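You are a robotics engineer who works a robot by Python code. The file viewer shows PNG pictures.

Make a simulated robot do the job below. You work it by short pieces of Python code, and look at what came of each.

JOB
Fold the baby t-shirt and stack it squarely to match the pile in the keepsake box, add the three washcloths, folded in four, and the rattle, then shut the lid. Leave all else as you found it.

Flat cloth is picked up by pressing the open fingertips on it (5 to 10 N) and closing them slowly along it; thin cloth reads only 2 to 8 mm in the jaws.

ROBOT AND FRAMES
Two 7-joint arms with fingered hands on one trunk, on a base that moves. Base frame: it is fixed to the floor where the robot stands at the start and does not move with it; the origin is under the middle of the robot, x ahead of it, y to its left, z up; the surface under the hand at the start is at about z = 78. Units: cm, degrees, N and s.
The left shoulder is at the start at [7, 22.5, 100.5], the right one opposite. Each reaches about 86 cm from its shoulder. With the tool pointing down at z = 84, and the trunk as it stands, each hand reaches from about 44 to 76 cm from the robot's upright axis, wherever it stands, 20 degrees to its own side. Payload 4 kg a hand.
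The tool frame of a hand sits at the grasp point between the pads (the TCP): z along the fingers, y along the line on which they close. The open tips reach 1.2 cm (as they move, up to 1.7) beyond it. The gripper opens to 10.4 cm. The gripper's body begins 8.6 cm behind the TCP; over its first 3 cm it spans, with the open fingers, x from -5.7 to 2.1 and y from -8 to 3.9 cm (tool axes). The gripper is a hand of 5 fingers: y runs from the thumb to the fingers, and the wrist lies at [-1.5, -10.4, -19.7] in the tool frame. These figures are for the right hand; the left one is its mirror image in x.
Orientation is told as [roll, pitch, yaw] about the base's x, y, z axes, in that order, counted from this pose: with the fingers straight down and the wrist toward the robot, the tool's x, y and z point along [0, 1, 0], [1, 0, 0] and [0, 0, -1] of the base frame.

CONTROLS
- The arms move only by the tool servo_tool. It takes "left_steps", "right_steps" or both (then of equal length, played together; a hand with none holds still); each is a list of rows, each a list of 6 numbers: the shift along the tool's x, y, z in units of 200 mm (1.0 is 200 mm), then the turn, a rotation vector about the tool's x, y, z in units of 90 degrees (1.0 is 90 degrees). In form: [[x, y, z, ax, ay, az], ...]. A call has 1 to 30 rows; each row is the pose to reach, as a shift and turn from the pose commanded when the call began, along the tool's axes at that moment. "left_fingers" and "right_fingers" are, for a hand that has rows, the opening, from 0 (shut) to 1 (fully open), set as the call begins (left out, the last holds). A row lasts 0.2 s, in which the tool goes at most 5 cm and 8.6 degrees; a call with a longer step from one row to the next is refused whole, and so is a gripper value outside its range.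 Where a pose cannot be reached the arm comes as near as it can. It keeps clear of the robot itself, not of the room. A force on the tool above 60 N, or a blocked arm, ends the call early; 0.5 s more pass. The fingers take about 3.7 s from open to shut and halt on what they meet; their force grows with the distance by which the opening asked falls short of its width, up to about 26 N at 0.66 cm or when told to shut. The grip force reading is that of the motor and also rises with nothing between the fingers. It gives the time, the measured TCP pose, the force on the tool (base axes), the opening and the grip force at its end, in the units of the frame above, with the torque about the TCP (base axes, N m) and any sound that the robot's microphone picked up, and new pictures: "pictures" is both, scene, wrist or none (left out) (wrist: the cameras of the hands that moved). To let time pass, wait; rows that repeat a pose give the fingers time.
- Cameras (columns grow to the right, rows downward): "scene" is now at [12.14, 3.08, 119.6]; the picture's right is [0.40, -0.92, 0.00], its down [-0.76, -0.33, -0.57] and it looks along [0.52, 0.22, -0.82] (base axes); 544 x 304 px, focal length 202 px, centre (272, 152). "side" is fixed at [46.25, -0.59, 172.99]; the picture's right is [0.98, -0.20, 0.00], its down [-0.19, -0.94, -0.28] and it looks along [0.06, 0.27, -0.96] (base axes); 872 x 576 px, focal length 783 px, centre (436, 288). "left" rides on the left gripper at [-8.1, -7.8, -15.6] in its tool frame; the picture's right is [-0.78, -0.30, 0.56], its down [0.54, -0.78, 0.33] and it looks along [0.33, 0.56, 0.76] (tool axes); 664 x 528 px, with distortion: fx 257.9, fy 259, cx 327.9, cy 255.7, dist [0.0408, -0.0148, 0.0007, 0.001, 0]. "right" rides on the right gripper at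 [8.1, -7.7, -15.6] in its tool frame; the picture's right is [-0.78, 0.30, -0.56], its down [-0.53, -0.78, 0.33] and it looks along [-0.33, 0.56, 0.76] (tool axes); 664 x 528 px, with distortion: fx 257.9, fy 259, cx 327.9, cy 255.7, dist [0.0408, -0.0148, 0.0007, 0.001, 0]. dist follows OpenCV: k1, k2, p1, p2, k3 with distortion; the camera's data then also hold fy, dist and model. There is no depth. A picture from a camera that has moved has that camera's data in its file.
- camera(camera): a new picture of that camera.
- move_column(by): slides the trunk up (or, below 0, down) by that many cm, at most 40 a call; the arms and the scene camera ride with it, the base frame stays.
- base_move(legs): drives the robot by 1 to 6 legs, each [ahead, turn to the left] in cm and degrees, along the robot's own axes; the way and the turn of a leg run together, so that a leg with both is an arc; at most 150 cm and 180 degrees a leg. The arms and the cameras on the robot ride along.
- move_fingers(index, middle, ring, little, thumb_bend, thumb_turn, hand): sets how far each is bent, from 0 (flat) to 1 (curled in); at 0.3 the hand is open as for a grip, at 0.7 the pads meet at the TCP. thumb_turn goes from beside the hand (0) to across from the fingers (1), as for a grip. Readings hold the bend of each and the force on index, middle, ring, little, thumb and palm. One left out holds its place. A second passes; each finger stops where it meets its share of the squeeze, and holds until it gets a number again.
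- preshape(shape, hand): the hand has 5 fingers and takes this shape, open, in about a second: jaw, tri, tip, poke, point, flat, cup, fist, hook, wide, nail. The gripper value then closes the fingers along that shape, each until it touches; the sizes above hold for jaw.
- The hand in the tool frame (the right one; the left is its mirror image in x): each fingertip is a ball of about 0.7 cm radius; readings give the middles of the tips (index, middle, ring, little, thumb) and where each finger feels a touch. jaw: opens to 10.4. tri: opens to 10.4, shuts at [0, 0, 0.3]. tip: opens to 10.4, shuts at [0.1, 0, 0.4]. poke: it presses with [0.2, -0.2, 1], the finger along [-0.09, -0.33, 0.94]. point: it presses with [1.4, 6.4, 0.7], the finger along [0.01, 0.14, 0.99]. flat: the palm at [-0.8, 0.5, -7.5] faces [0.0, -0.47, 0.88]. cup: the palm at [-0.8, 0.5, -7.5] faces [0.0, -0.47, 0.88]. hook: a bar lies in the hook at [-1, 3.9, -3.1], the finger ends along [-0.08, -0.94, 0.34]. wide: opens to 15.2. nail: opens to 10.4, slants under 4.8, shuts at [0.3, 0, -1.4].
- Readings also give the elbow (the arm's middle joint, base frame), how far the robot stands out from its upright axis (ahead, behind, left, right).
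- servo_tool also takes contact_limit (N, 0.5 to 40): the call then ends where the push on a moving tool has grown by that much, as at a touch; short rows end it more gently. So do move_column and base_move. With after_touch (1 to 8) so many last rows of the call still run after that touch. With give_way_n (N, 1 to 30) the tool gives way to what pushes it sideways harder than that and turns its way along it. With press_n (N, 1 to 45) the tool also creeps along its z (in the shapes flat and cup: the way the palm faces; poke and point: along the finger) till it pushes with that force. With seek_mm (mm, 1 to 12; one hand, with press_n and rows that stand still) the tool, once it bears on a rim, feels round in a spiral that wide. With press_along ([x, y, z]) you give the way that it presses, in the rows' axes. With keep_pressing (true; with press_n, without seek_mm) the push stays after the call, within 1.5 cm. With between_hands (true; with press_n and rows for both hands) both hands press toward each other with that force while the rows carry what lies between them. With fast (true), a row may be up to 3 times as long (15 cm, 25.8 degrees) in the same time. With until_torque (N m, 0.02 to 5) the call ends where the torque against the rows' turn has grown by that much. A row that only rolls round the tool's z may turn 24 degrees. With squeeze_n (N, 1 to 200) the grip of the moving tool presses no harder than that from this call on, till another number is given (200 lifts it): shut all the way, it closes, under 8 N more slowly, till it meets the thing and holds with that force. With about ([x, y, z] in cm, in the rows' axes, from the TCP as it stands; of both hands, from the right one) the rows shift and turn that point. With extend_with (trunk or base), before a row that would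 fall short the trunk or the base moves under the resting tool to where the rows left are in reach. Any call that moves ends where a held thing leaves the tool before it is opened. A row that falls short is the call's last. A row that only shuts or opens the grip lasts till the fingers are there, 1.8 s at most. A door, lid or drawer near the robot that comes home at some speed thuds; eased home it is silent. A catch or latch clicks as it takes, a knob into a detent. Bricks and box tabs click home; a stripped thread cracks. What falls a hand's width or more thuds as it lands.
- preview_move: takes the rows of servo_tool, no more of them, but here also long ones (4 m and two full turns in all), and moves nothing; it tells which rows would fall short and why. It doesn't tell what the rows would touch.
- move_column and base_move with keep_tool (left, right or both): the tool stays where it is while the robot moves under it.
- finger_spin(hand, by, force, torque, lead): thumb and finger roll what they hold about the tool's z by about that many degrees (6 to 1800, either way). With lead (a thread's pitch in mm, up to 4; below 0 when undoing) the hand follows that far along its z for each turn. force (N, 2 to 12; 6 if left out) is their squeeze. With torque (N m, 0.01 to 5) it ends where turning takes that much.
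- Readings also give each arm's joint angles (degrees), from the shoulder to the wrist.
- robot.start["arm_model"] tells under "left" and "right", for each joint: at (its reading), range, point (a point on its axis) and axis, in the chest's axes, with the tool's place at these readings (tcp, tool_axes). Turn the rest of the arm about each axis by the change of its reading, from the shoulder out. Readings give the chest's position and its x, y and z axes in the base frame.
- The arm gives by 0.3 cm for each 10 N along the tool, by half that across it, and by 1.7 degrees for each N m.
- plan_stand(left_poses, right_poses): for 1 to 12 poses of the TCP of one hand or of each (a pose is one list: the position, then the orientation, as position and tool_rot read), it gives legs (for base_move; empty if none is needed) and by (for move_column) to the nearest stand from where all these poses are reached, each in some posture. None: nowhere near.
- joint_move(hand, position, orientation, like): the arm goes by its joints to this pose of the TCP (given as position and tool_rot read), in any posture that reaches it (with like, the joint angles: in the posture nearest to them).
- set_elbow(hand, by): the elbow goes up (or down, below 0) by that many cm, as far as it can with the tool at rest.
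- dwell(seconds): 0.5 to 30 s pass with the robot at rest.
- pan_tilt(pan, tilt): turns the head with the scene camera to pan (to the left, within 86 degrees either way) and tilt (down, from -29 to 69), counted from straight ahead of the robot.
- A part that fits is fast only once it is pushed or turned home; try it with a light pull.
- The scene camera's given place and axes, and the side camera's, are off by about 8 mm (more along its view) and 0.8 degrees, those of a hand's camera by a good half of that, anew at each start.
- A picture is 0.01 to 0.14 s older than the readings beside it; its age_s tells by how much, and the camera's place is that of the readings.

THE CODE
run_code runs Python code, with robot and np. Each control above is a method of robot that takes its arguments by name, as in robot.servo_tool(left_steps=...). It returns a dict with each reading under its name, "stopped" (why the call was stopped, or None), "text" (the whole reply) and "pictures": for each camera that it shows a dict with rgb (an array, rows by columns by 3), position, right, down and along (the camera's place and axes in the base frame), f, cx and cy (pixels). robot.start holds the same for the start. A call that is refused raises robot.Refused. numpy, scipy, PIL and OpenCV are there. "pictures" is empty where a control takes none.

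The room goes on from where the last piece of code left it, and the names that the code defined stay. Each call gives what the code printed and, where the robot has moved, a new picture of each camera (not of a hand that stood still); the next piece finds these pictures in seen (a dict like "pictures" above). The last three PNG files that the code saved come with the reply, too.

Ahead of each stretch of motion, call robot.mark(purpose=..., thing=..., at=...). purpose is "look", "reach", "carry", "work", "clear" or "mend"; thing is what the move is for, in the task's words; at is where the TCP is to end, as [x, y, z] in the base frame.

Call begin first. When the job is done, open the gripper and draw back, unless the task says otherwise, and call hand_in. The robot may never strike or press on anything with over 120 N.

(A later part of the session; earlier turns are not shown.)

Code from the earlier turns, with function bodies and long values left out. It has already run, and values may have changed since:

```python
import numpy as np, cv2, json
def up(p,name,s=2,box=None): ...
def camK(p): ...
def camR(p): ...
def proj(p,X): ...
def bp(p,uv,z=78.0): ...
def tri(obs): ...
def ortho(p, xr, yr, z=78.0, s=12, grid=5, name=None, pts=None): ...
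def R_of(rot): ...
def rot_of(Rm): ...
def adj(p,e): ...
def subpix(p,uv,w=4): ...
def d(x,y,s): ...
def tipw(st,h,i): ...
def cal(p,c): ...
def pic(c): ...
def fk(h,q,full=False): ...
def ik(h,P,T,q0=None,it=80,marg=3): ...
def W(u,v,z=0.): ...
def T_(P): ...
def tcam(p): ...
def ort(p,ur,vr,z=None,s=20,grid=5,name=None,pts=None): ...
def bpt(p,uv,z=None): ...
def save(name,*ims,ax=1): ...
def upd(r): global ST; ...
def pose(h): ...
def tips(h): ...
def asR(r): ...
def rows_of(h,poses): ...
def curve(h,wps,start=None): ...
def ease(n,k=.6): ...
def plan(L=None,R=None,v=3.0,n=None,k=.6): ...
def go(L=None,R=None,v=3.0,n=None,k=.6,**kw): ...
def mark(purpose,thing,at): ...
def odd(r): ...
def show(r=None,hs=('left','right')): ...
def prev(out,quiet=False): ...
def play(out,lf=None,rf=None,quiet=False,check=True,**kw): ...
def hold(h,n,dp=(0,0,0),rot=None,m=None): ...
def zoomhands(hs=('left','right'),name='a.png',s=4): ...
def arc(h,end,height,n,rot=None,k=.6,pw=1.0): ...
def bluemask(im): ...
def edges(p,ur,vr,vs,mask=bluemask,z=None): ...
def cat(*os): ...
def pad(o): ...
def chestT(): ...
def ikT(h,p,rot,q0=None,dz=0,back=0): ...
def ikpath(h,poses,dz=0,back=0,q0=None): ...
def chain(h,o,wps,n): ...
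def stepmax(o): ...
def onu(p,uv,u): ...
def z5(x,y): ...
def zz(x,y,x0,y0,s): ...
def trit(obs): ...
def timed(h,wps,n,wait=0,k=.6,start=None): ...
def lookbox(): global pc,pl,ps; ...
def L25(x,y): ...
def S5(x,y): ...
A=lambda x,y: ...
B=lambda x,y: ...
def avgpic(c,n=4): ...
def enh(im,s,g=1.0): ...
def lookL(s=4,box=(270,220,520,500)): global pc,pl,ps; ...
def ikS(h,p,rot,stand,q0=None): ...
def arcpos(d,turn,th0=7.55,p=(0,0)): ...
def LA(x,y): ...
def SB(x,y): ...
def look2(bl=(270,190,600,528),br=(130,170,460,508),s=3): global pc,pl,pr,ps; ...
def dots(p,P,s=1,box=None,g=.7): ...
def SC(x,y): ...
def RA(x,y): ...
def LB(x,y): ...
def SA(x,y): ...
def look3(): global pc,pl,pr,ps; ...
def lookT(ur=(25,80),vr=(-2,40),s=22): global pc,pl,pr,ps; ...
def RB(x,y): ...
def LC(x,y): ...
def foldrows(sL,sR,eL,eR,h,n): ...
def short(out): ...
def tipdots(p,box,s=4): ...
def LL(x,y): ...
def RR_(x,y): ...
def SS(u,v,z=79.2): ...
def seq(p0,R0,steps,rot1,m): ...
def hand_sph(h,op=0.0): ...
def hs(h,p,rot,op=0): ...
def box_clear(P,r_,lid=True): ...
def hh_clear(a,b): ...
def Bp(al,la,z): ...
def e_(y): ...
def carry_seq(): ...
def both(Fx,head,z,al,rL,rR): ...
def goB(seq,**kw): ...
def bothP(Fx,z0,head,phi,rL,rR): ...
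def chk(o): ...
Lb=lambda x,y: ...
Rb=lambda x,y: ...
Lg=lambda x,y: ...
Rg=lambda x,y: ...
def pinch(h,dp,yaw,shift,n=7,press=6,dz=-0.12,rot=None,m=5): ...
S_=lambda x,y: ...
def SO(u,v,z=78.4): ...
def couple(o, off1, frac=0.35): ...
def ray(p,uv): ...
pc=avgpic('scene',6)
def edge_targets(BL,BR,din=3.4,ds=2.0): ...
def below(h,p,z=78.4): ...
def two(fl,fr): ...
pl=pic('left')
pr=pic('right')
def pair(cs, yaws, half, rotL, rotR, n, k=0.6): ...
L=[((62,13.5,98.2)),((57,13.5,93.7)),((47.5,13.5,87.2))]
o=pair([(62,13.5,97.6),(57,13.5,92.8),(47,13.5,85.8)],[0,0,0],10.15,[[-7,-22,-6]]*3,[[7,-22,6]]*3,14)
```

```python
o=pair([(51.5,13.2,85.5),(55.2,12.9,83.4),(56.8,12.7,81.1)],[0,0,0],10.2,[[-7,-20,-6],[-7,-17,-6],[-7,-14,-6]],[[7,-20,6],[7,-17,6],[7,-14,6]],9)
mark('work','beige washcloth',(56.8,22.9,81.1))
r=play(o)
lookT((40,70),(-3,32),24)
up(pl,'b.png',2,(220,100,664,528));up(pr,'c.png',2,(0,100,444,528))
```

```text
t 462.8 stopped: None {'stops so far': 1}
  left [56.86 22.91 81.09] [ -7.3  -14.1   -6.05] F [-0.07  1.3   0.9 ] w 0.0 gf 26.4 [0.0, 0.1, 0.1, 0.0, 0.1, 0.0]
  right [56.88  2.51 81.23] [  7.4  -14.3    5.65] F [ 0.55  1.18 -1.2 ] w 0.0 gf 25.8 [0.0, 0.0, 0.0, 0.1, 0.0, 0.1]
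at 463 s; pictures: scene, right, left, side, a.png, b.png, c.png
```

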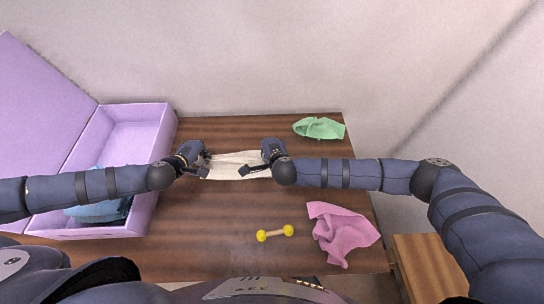

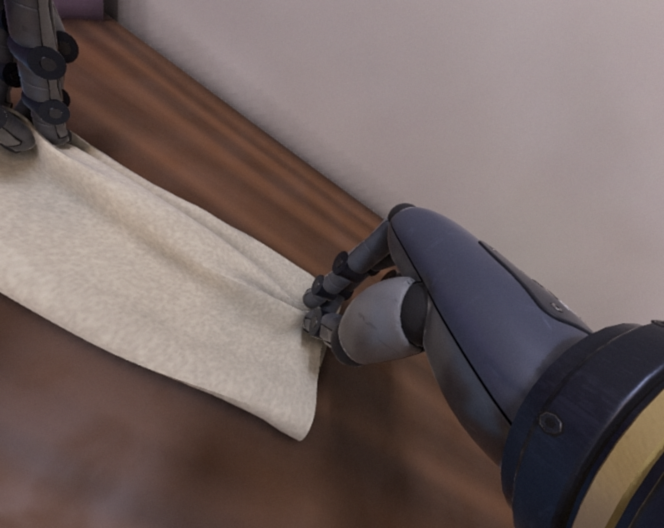

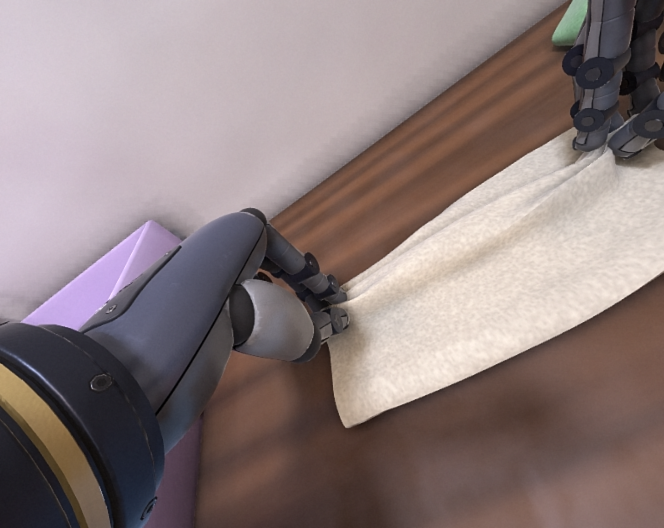

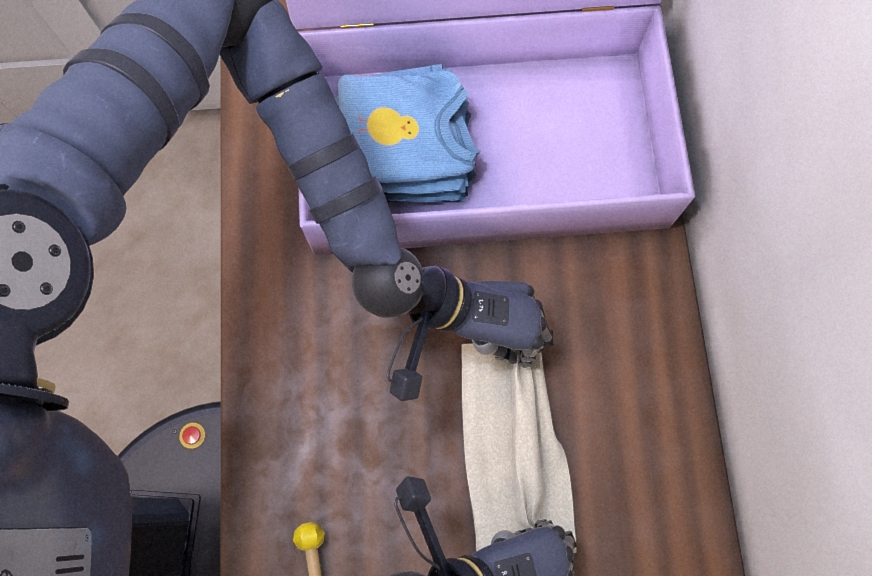

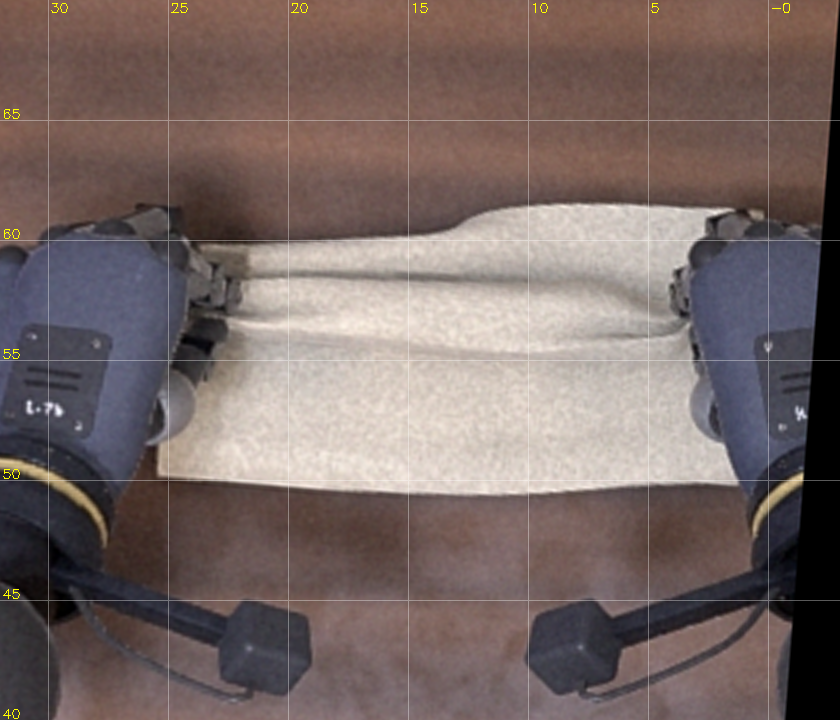

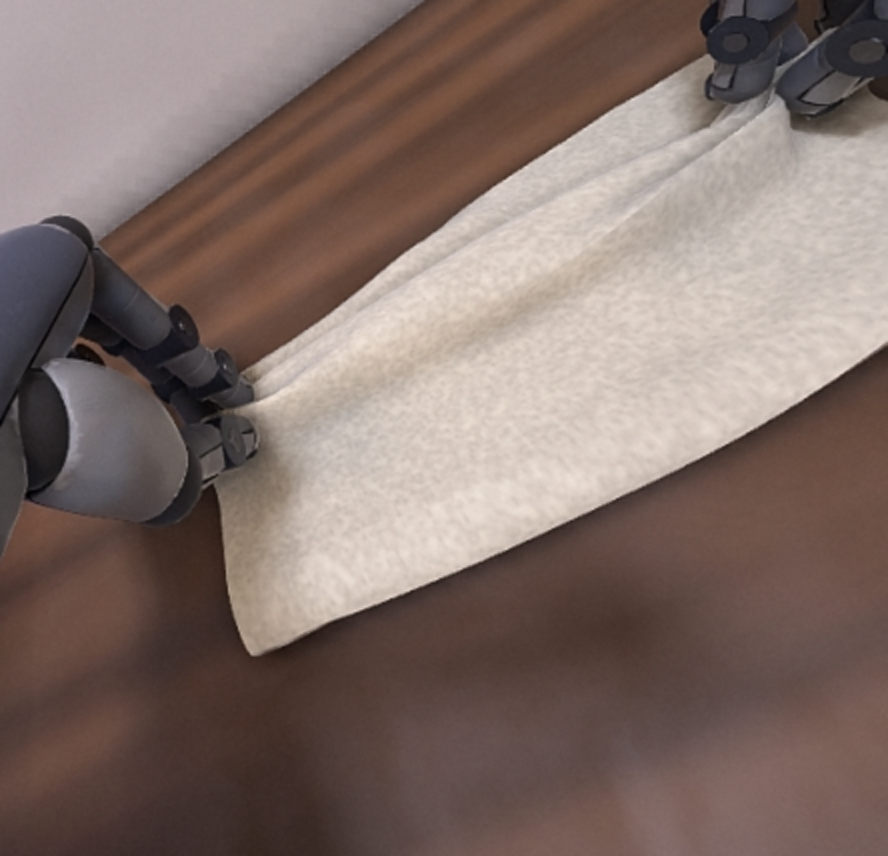

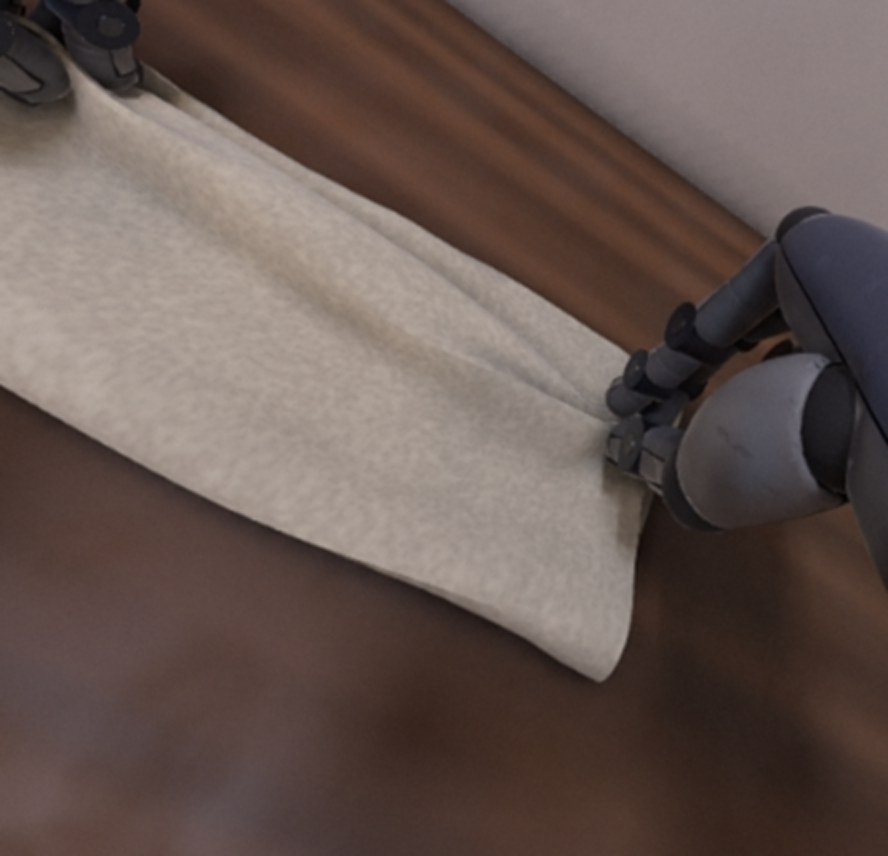

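```python
mark('work','beige washcloth',(58.6,22.9,79.6))
r=play(two(hold('left',4,(-0.8,0,-1.15),rot=[-6,-1,-4],m=4),hold('right',4,(-0.8,0,-1.25),rot=[6,-1,4],m=4)),quiet=True)
r=play(two(hold('left',3),hold('right',3)),press_n=4,check=False)
print(tips('left')[[0,1,2,4]],tips('right')[[0,1,2,4]])
pl=pic('left');pr=pic('right');ps=pic('side')
save('b.png',dots(pl,tips('left')[:1]*0,3,(220,200,440,440)),dots(pr,tips('left')[:1]*0,3,(220,200,440,440)))
ort(ps,(40,70),(-3,32),s=24,name='a.png')
```

```text
t 465.0 stopped: None {'stops so far': 1}
  left [56.04 22.89 80.  ] [-5.6  -1.1  -3.75] F [1.46 0.4  3.8 ] w 0.0 gf 25.9 [0.1, 0.0, 0.0, 0.0, 0.1, 0.0]
  right [56.08  2.52 80.05] [ 5.9  -0.8   4.05] F [0.4  0.76 3.2 ] w 0.0 gf 26.0 [0.0, 0.0, 0.0, 0.1, 0.0, 0.1]
[[56.39 22.24 79.6 ]
 [56.63 23.91 79.38]
 [56.19 25.68 79.69]
 [54.87 22.94 79.71]] [[56.26  3.23 79.75]
 [56.46  1.79 79.47]
 [56.25 -0.18 79.82]
 [54.89  2.52 79.73]]
at 465 s; pictures: scene, right, left, side, b.png, a.png
```

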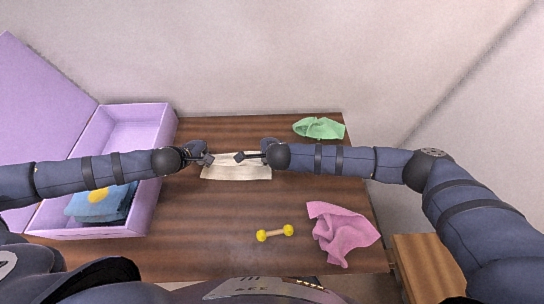

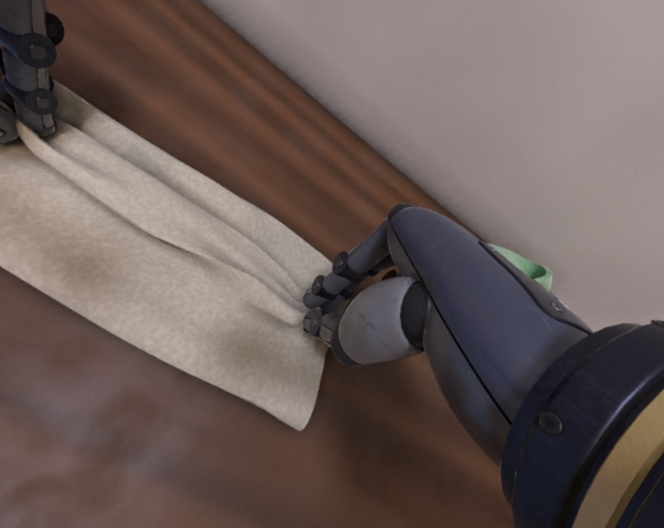

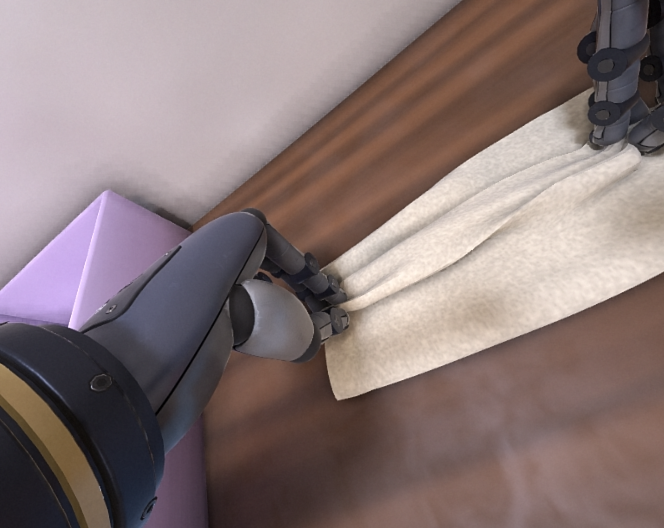

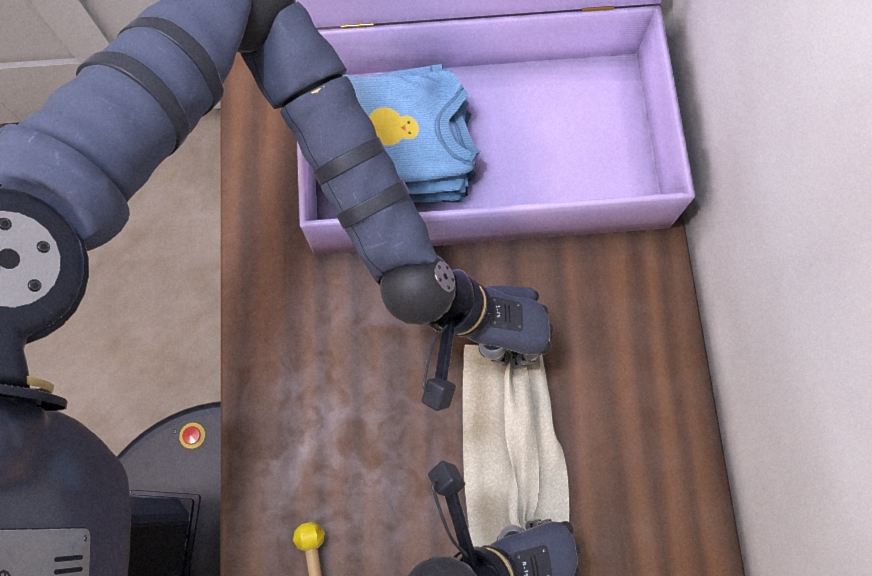

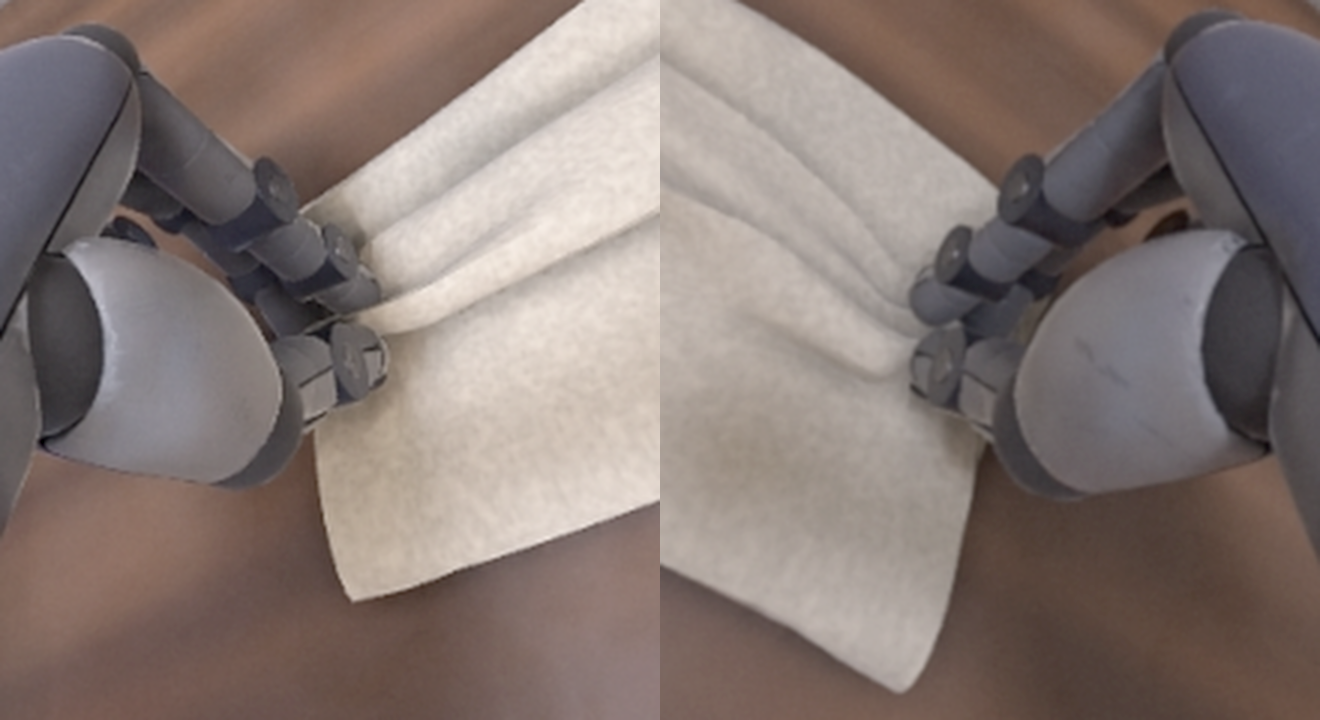

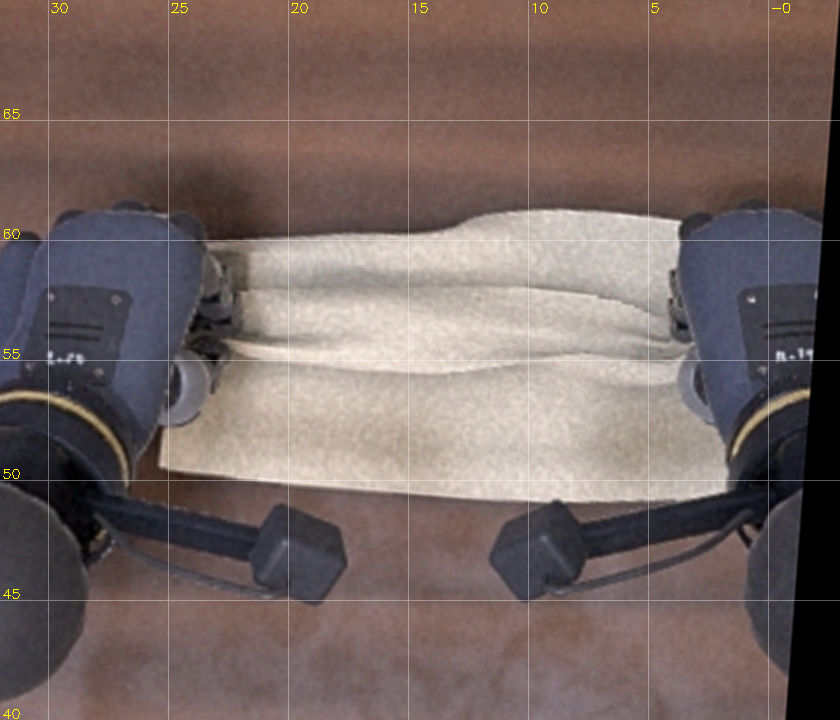

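```python
def lin(h,dps,rot1,m):
    return seq(pose(h)[0],pose(h)[1],dps,rot1,m)
dps=[(0.33*(i+1),0,-0.12) for i in range(8)]+[(2.7,0,0.2),(2.8,0,1.2),(2.8,0,2.8),(2.8,0,4.4)]
r=play(two(lin('left',dps,[-6,-1,-4],8),lin('right',dps,[6,-1,4],8)),lf=0.42,rf=0.42,check=False)
lookT((40,70),(-3,32),24)
up(pl,'b.png',2,(220,100,664,528));up(pr,'c.png',2,(0,100,444,528))
```

```text
t 467.8 stopped: None {'stops so far': 1}
  left [58.92 22.93 84.37] [-6.2  -0.7  -4.15] F [ 1.09  1.66 -0.4 ] w 3.26 gf 0.0 [0.1, 0.0, 0.0, 0.0, 0.1, 0.0]
  right [58.85  2.48 84.24] [ 5.7  -1.2   4.15] F [ 0.32  0.65 -1.7 ] w 3.69 gf 0.0 [0.0, 0.0, 0.0, 0.1, 0.0, 0.1]
at 468 s; pictures: scene, right, left, side, a.png, b.png, c.png
```

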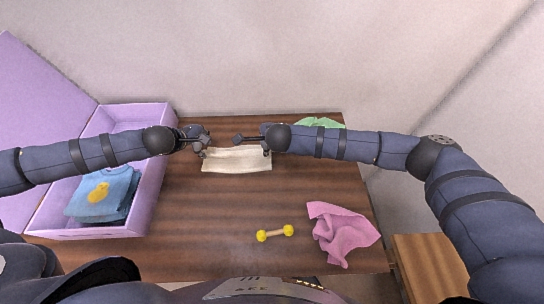

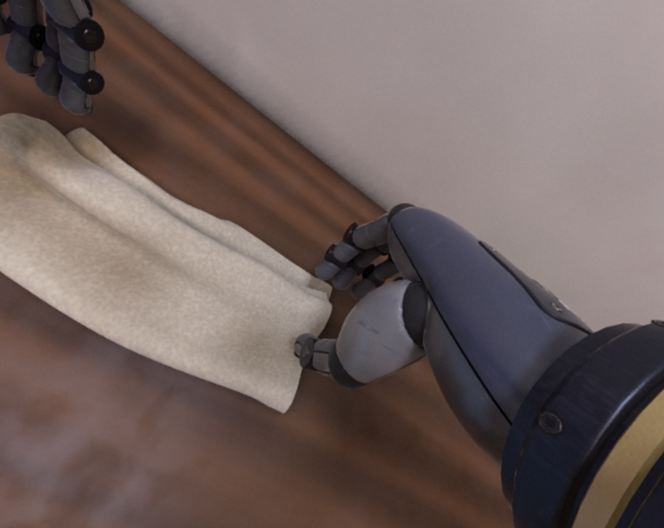

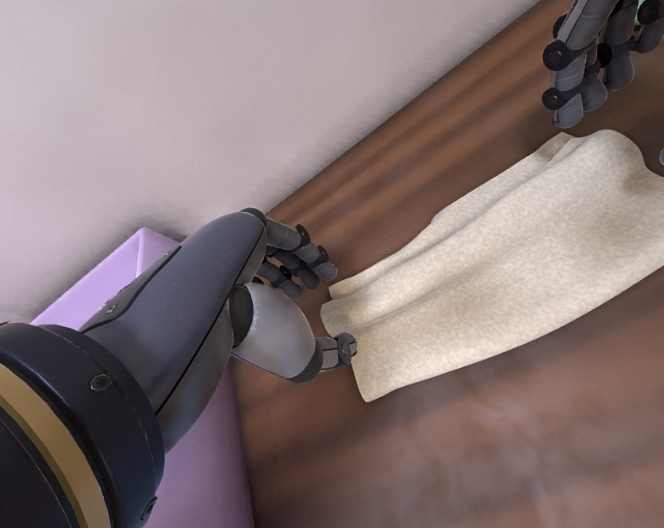

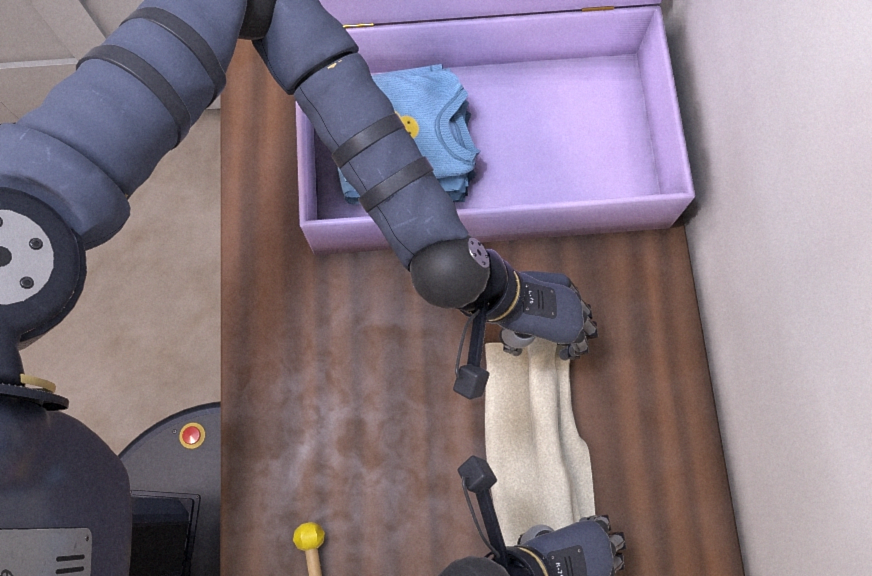

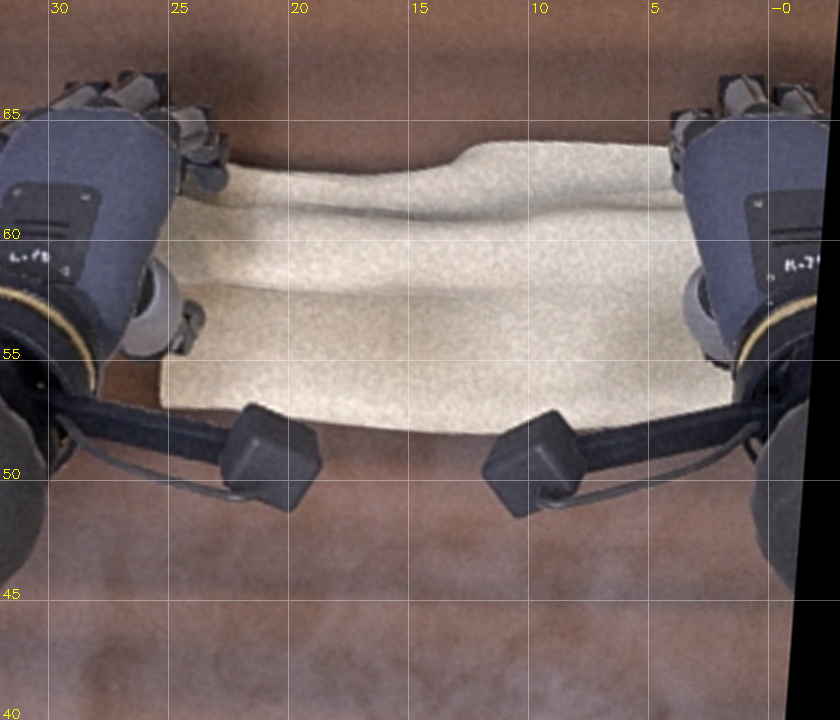

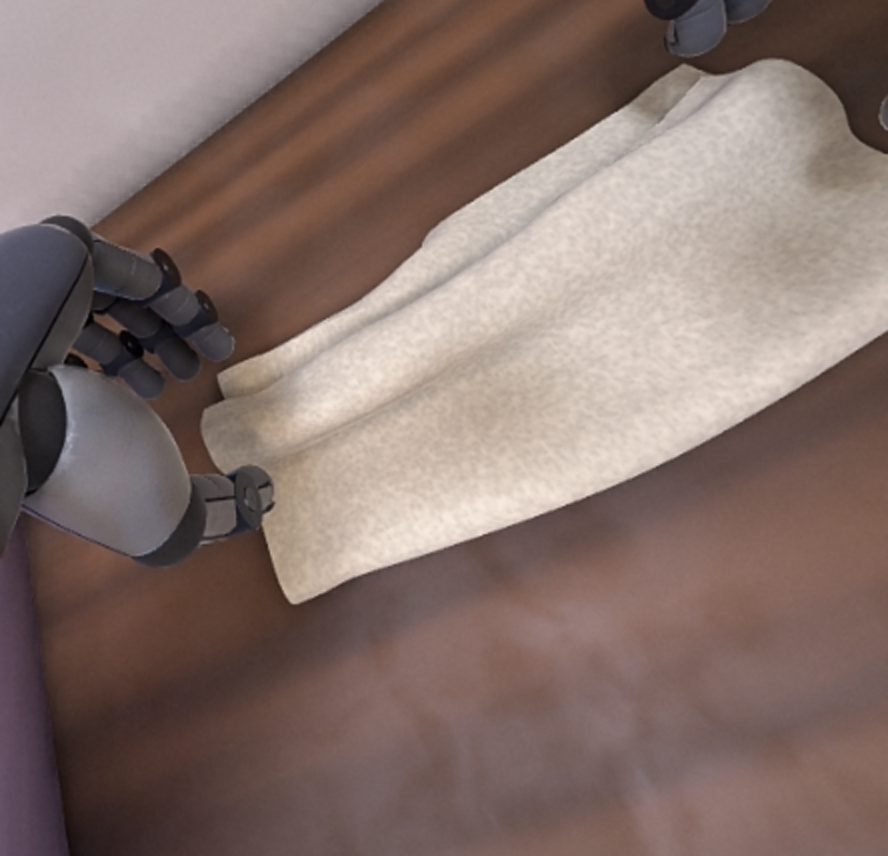

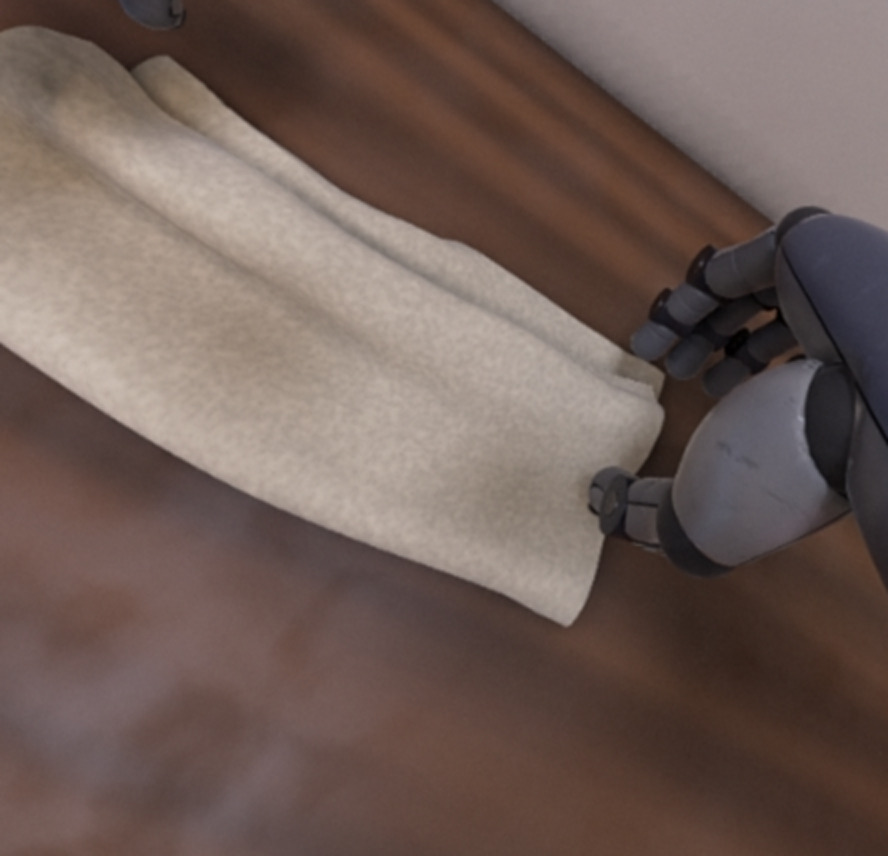

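```python
n=15
oL=timed('left',[((58.3,19,85.5),[-3,-2,-45]),((57.2,12.8,83.3),[0,-2,-90])],n)
oR=timed('right',[((58.5,-3,87.5),[4,-5,3]),((59,-12,90),[0,-10,0])],n)
o=two(oL,oR);chk(o);print(short(o))
mark('reach','beige washcloth',(57.2,12.8,83.3))
r=play(o,lf=0.52)
lookT((40,70),(-3,32),24)
save('b.png',dots(pl,below('left',pl,78.6),2,(150,60,560,528)))
up(pr,'c.png',2,(100,100,500,450))
```

```text
hh 5.4 box [np.float64(10.1), np.float64(16.9)]
OK
t 471.4 stopped: None {'stops so far': 1}
  left [57.15 12.79 83.21] [ -0.1   -2.1  -90.05] F [1.73 2.15 0.  ] w 5.17 gf 0.0 [0.0, 0.2, 0.0, 0.0, 0.0, 0.1]
  right [ 58.97 -12.08  89.9 ] [ 0.2  -9.8  -0.25] F [ 0.85  0.42 -1.3 ] w 4.18 gf 0.0 [0.1, 0.0, 0.0, 0.0, 0.0, 0.0]
at 471 s; pictures: scene, right, left, side, a.png, b.png, c.png
```

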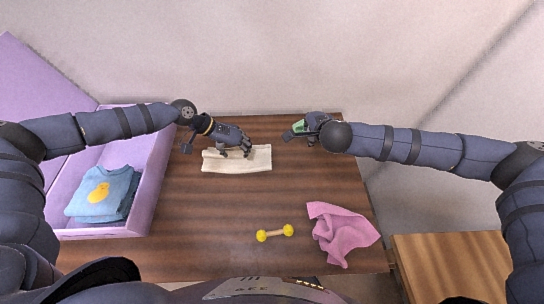

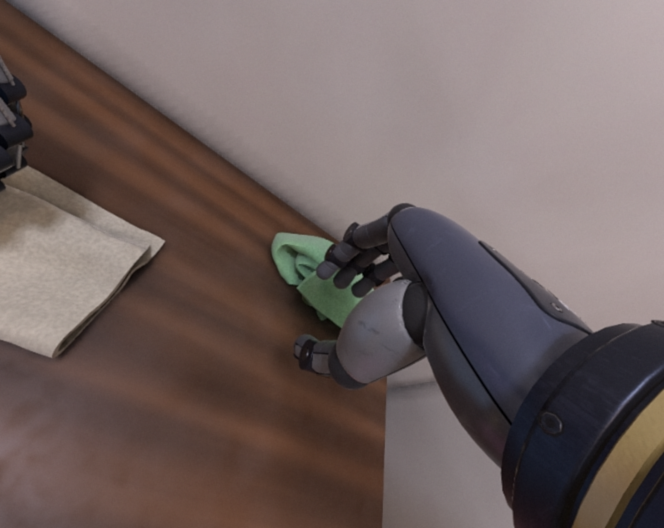

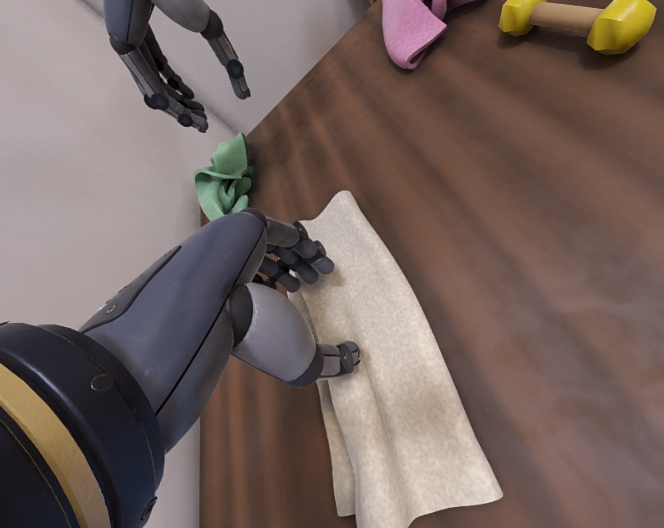

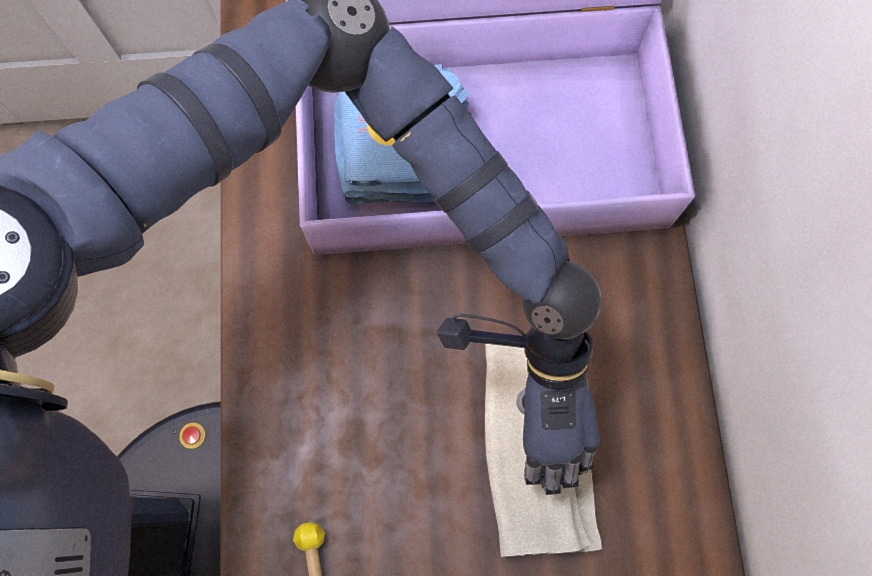

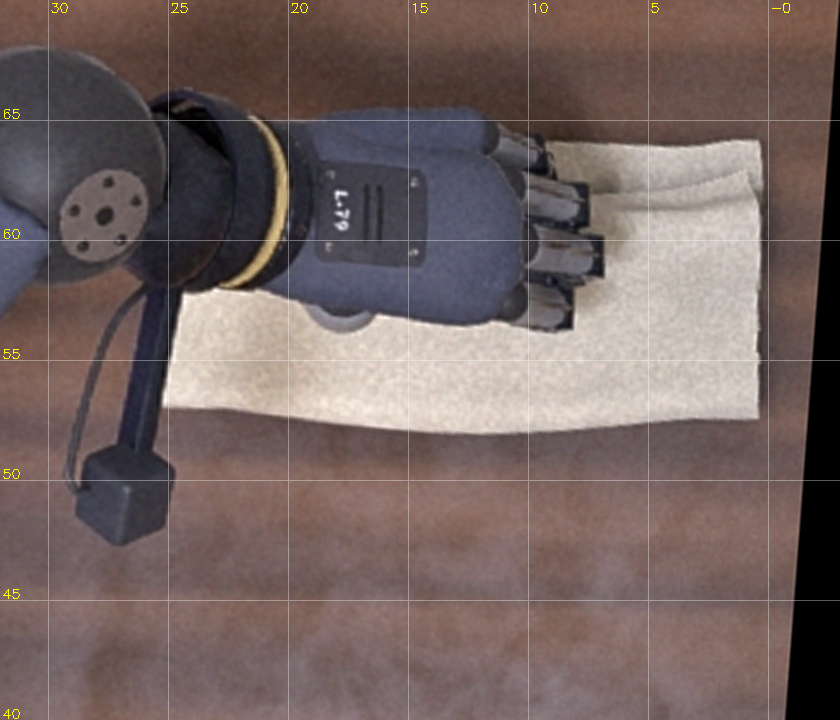

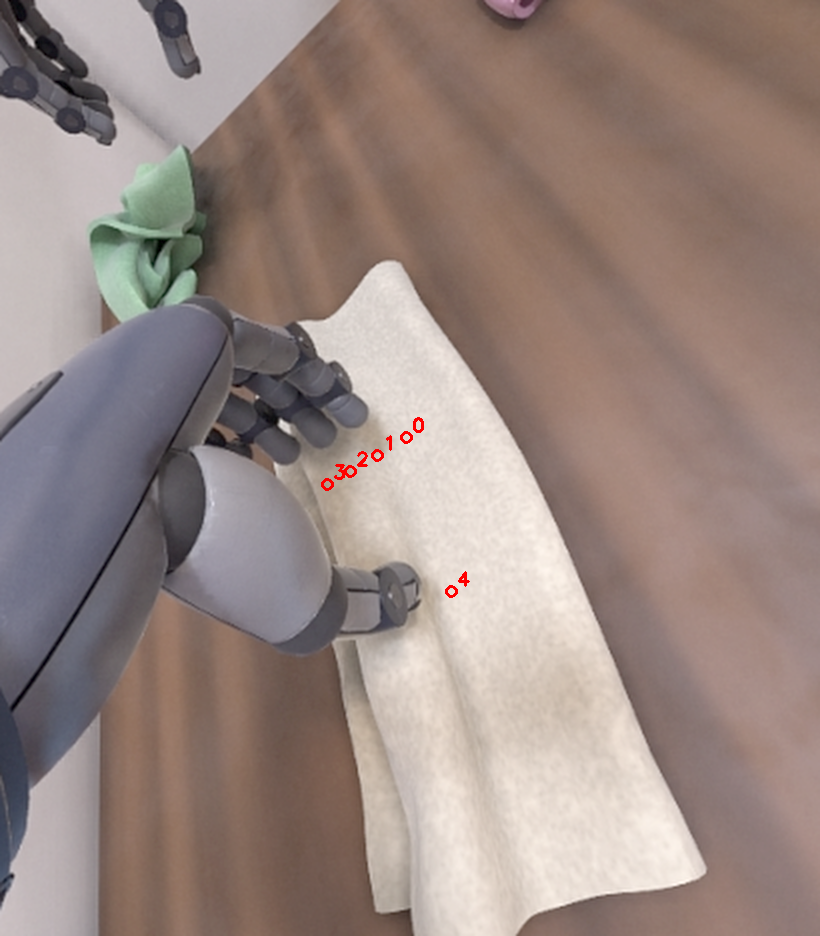

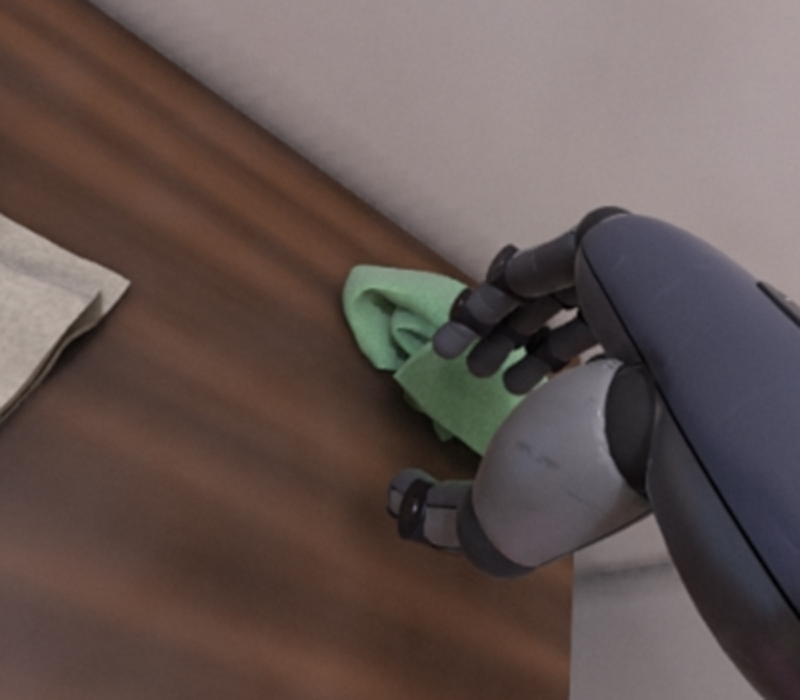

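```python
mark('reach','beige washcloth',(57.2,12.8,79.6))
r=play({'left':hold('left',4,(0.1,0,-2.9),m=4)},quiet=True)
r=play({'left':hold('left',5)},press_n=9,check=False)
print(tips('left')[[0,1,2,4]])
mark('work','beige washcloth',(57.2,12.8,79.5))
r=play({'left':hold('left',13,(0,0,-0.1),rot=[0,-4,-90],m=9)},lf=0,check=False)
print(tips('left')[[0,1,2,4]])
lookT((40,70),(-3,32),24)
up(pl,'b.png',2,(150,60,560,528))
```

```text
t 474.1 stopped: None {'stops so far': 1}
  left [57.33 12.76 79.6 ] [ -0.    -2.   -89.95] F [1.   2.35 6.4 ] w 5.37 gf 0.1 [0.0, 0.0, 0.1, 0.1, 0.0, 0.0]
[[56.72  9.4  79.26]
 [58.44  9.38 79.44]
 [60.03  9.34 79.75]
 [57.36 16.26 79.28]]
t 477.3 stopped: None {'stops so far': 1}
  left [57.3  12.63 79.72] [  0.4   -4.   -90.15] F [0.46 0.36 7.5 ] w 0.0 gf 25.9 [0.0, 0.0, 0.0, 0.1, 0.1, 0.0]
[[56.75 12.2  79.42]
 [58.74 12.18 79.39]
 [60.06 12.6  79.79]
 [57.43 14.1  79.36]]
at 477 s; pictures: scene, left, side, a.png, b.png
```

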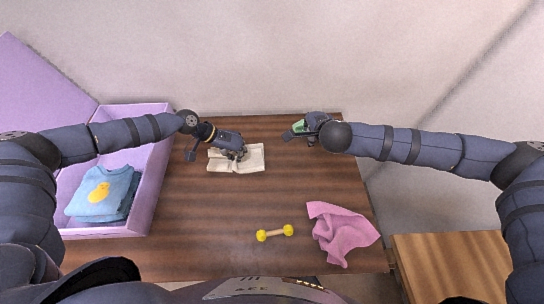

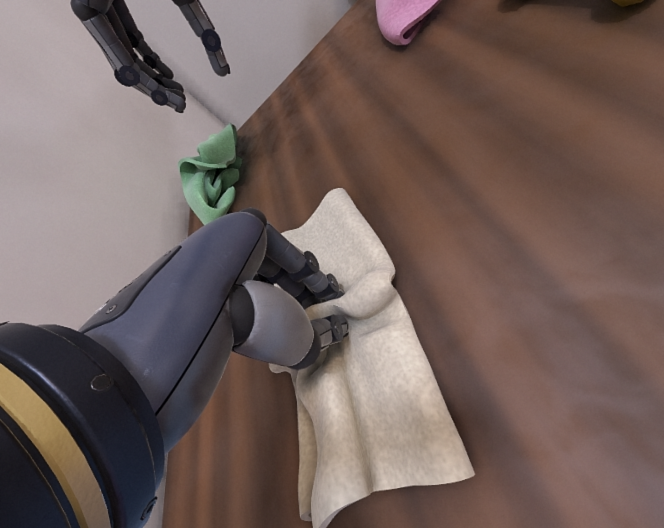

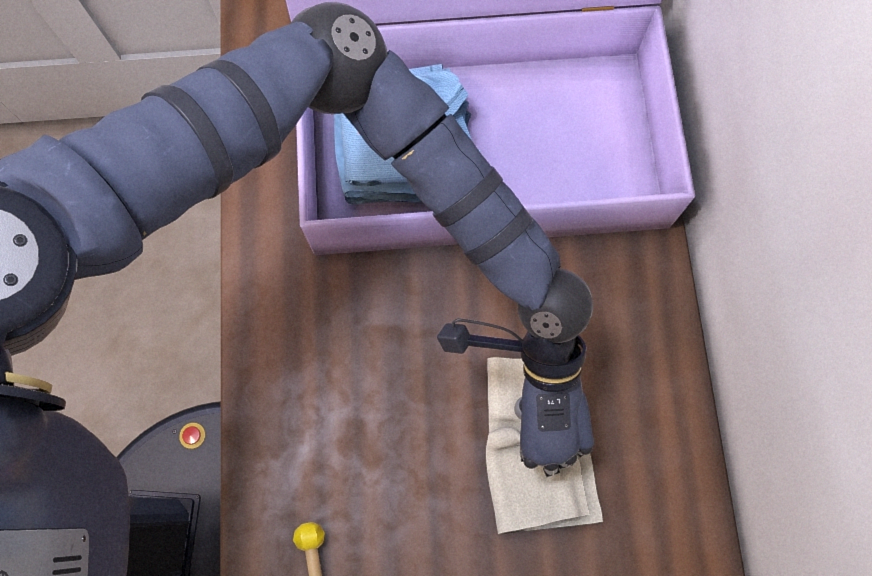

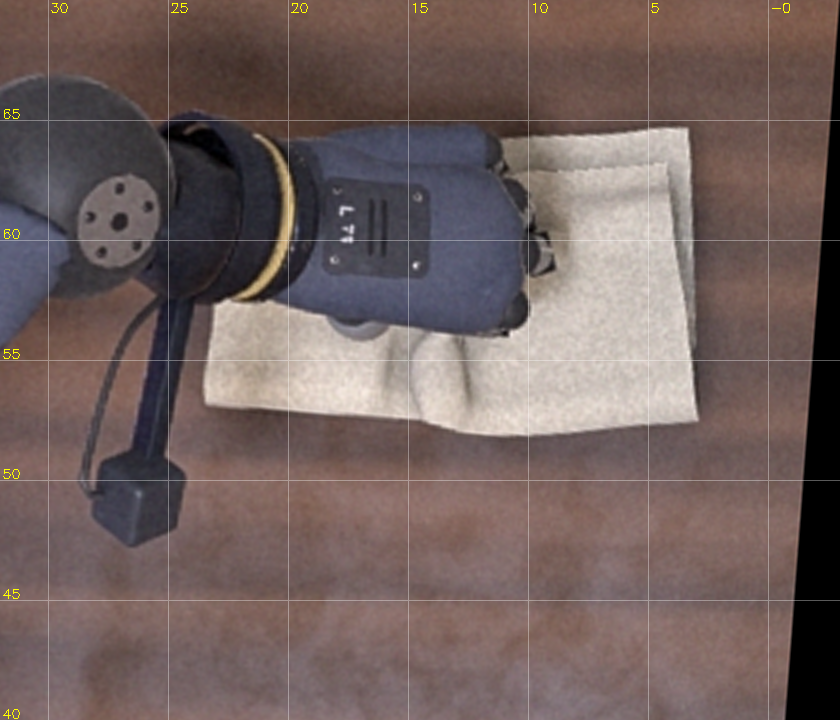

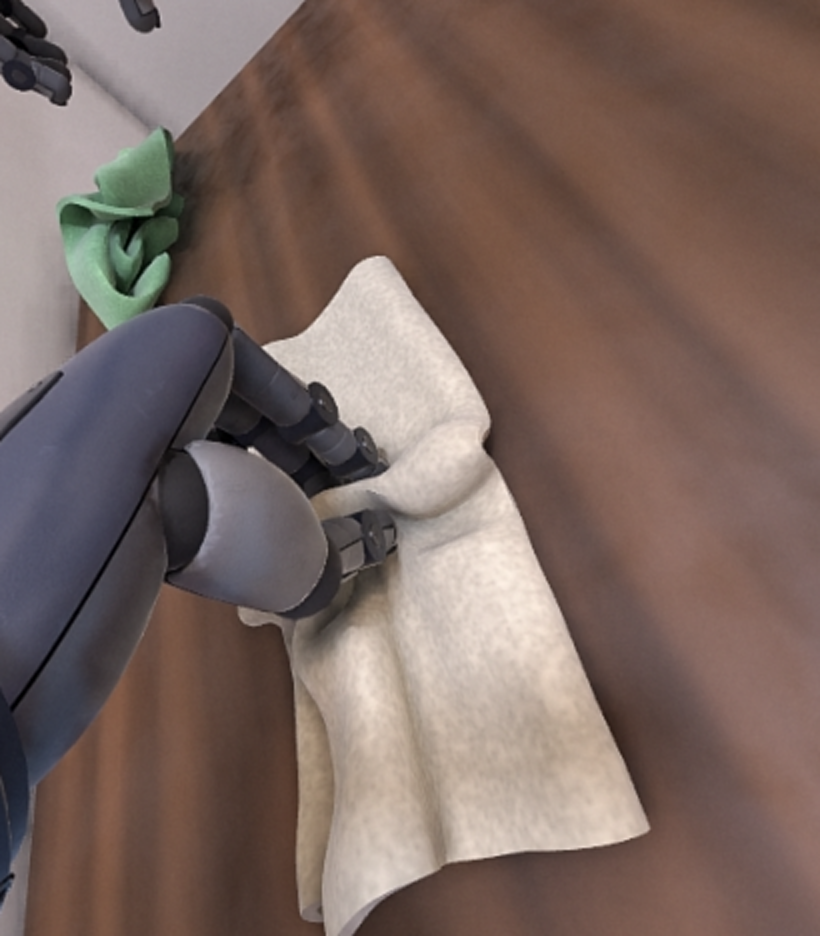

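```python
o={'left':timed('left',[((57.3,12.9,86),[0,-4,-90]),((57.5,14.5,93.5),[0,-4,-78]),((58,24,101),[0,-4,-45])],16)}
print(short(o))
mark('carry','beige washcloth',(58,24,101))
r=play(o)
print(tips('left')[[0,1,2,4]])
lookT((40,75),(5,45),20)
up(pl,'b.png',3,(220,180,520,480));up(pr,'c.png',2,(0,0,332,300))
```

```text
OK
t 481.0 stopped: None {'stops so far': 1}
  left [ 58.1   24.19 100.46] [ -0.5   -3.9  -44.95] F [ 1.69  0.22 -1.  ] w 0.0 gf 25.8 [0.0, 0.0, 0.1, 0.1, 0.0, 0.0]
[[ 57.72  23.5  100.09]
 [ 58.88  24.19  99.99]
 [ 60.07  26.13 100.49]
 [ 57.23  25.4  100.11]]
at 482 s; pictures: scene, left, side, a.png, b.png, c.png
```

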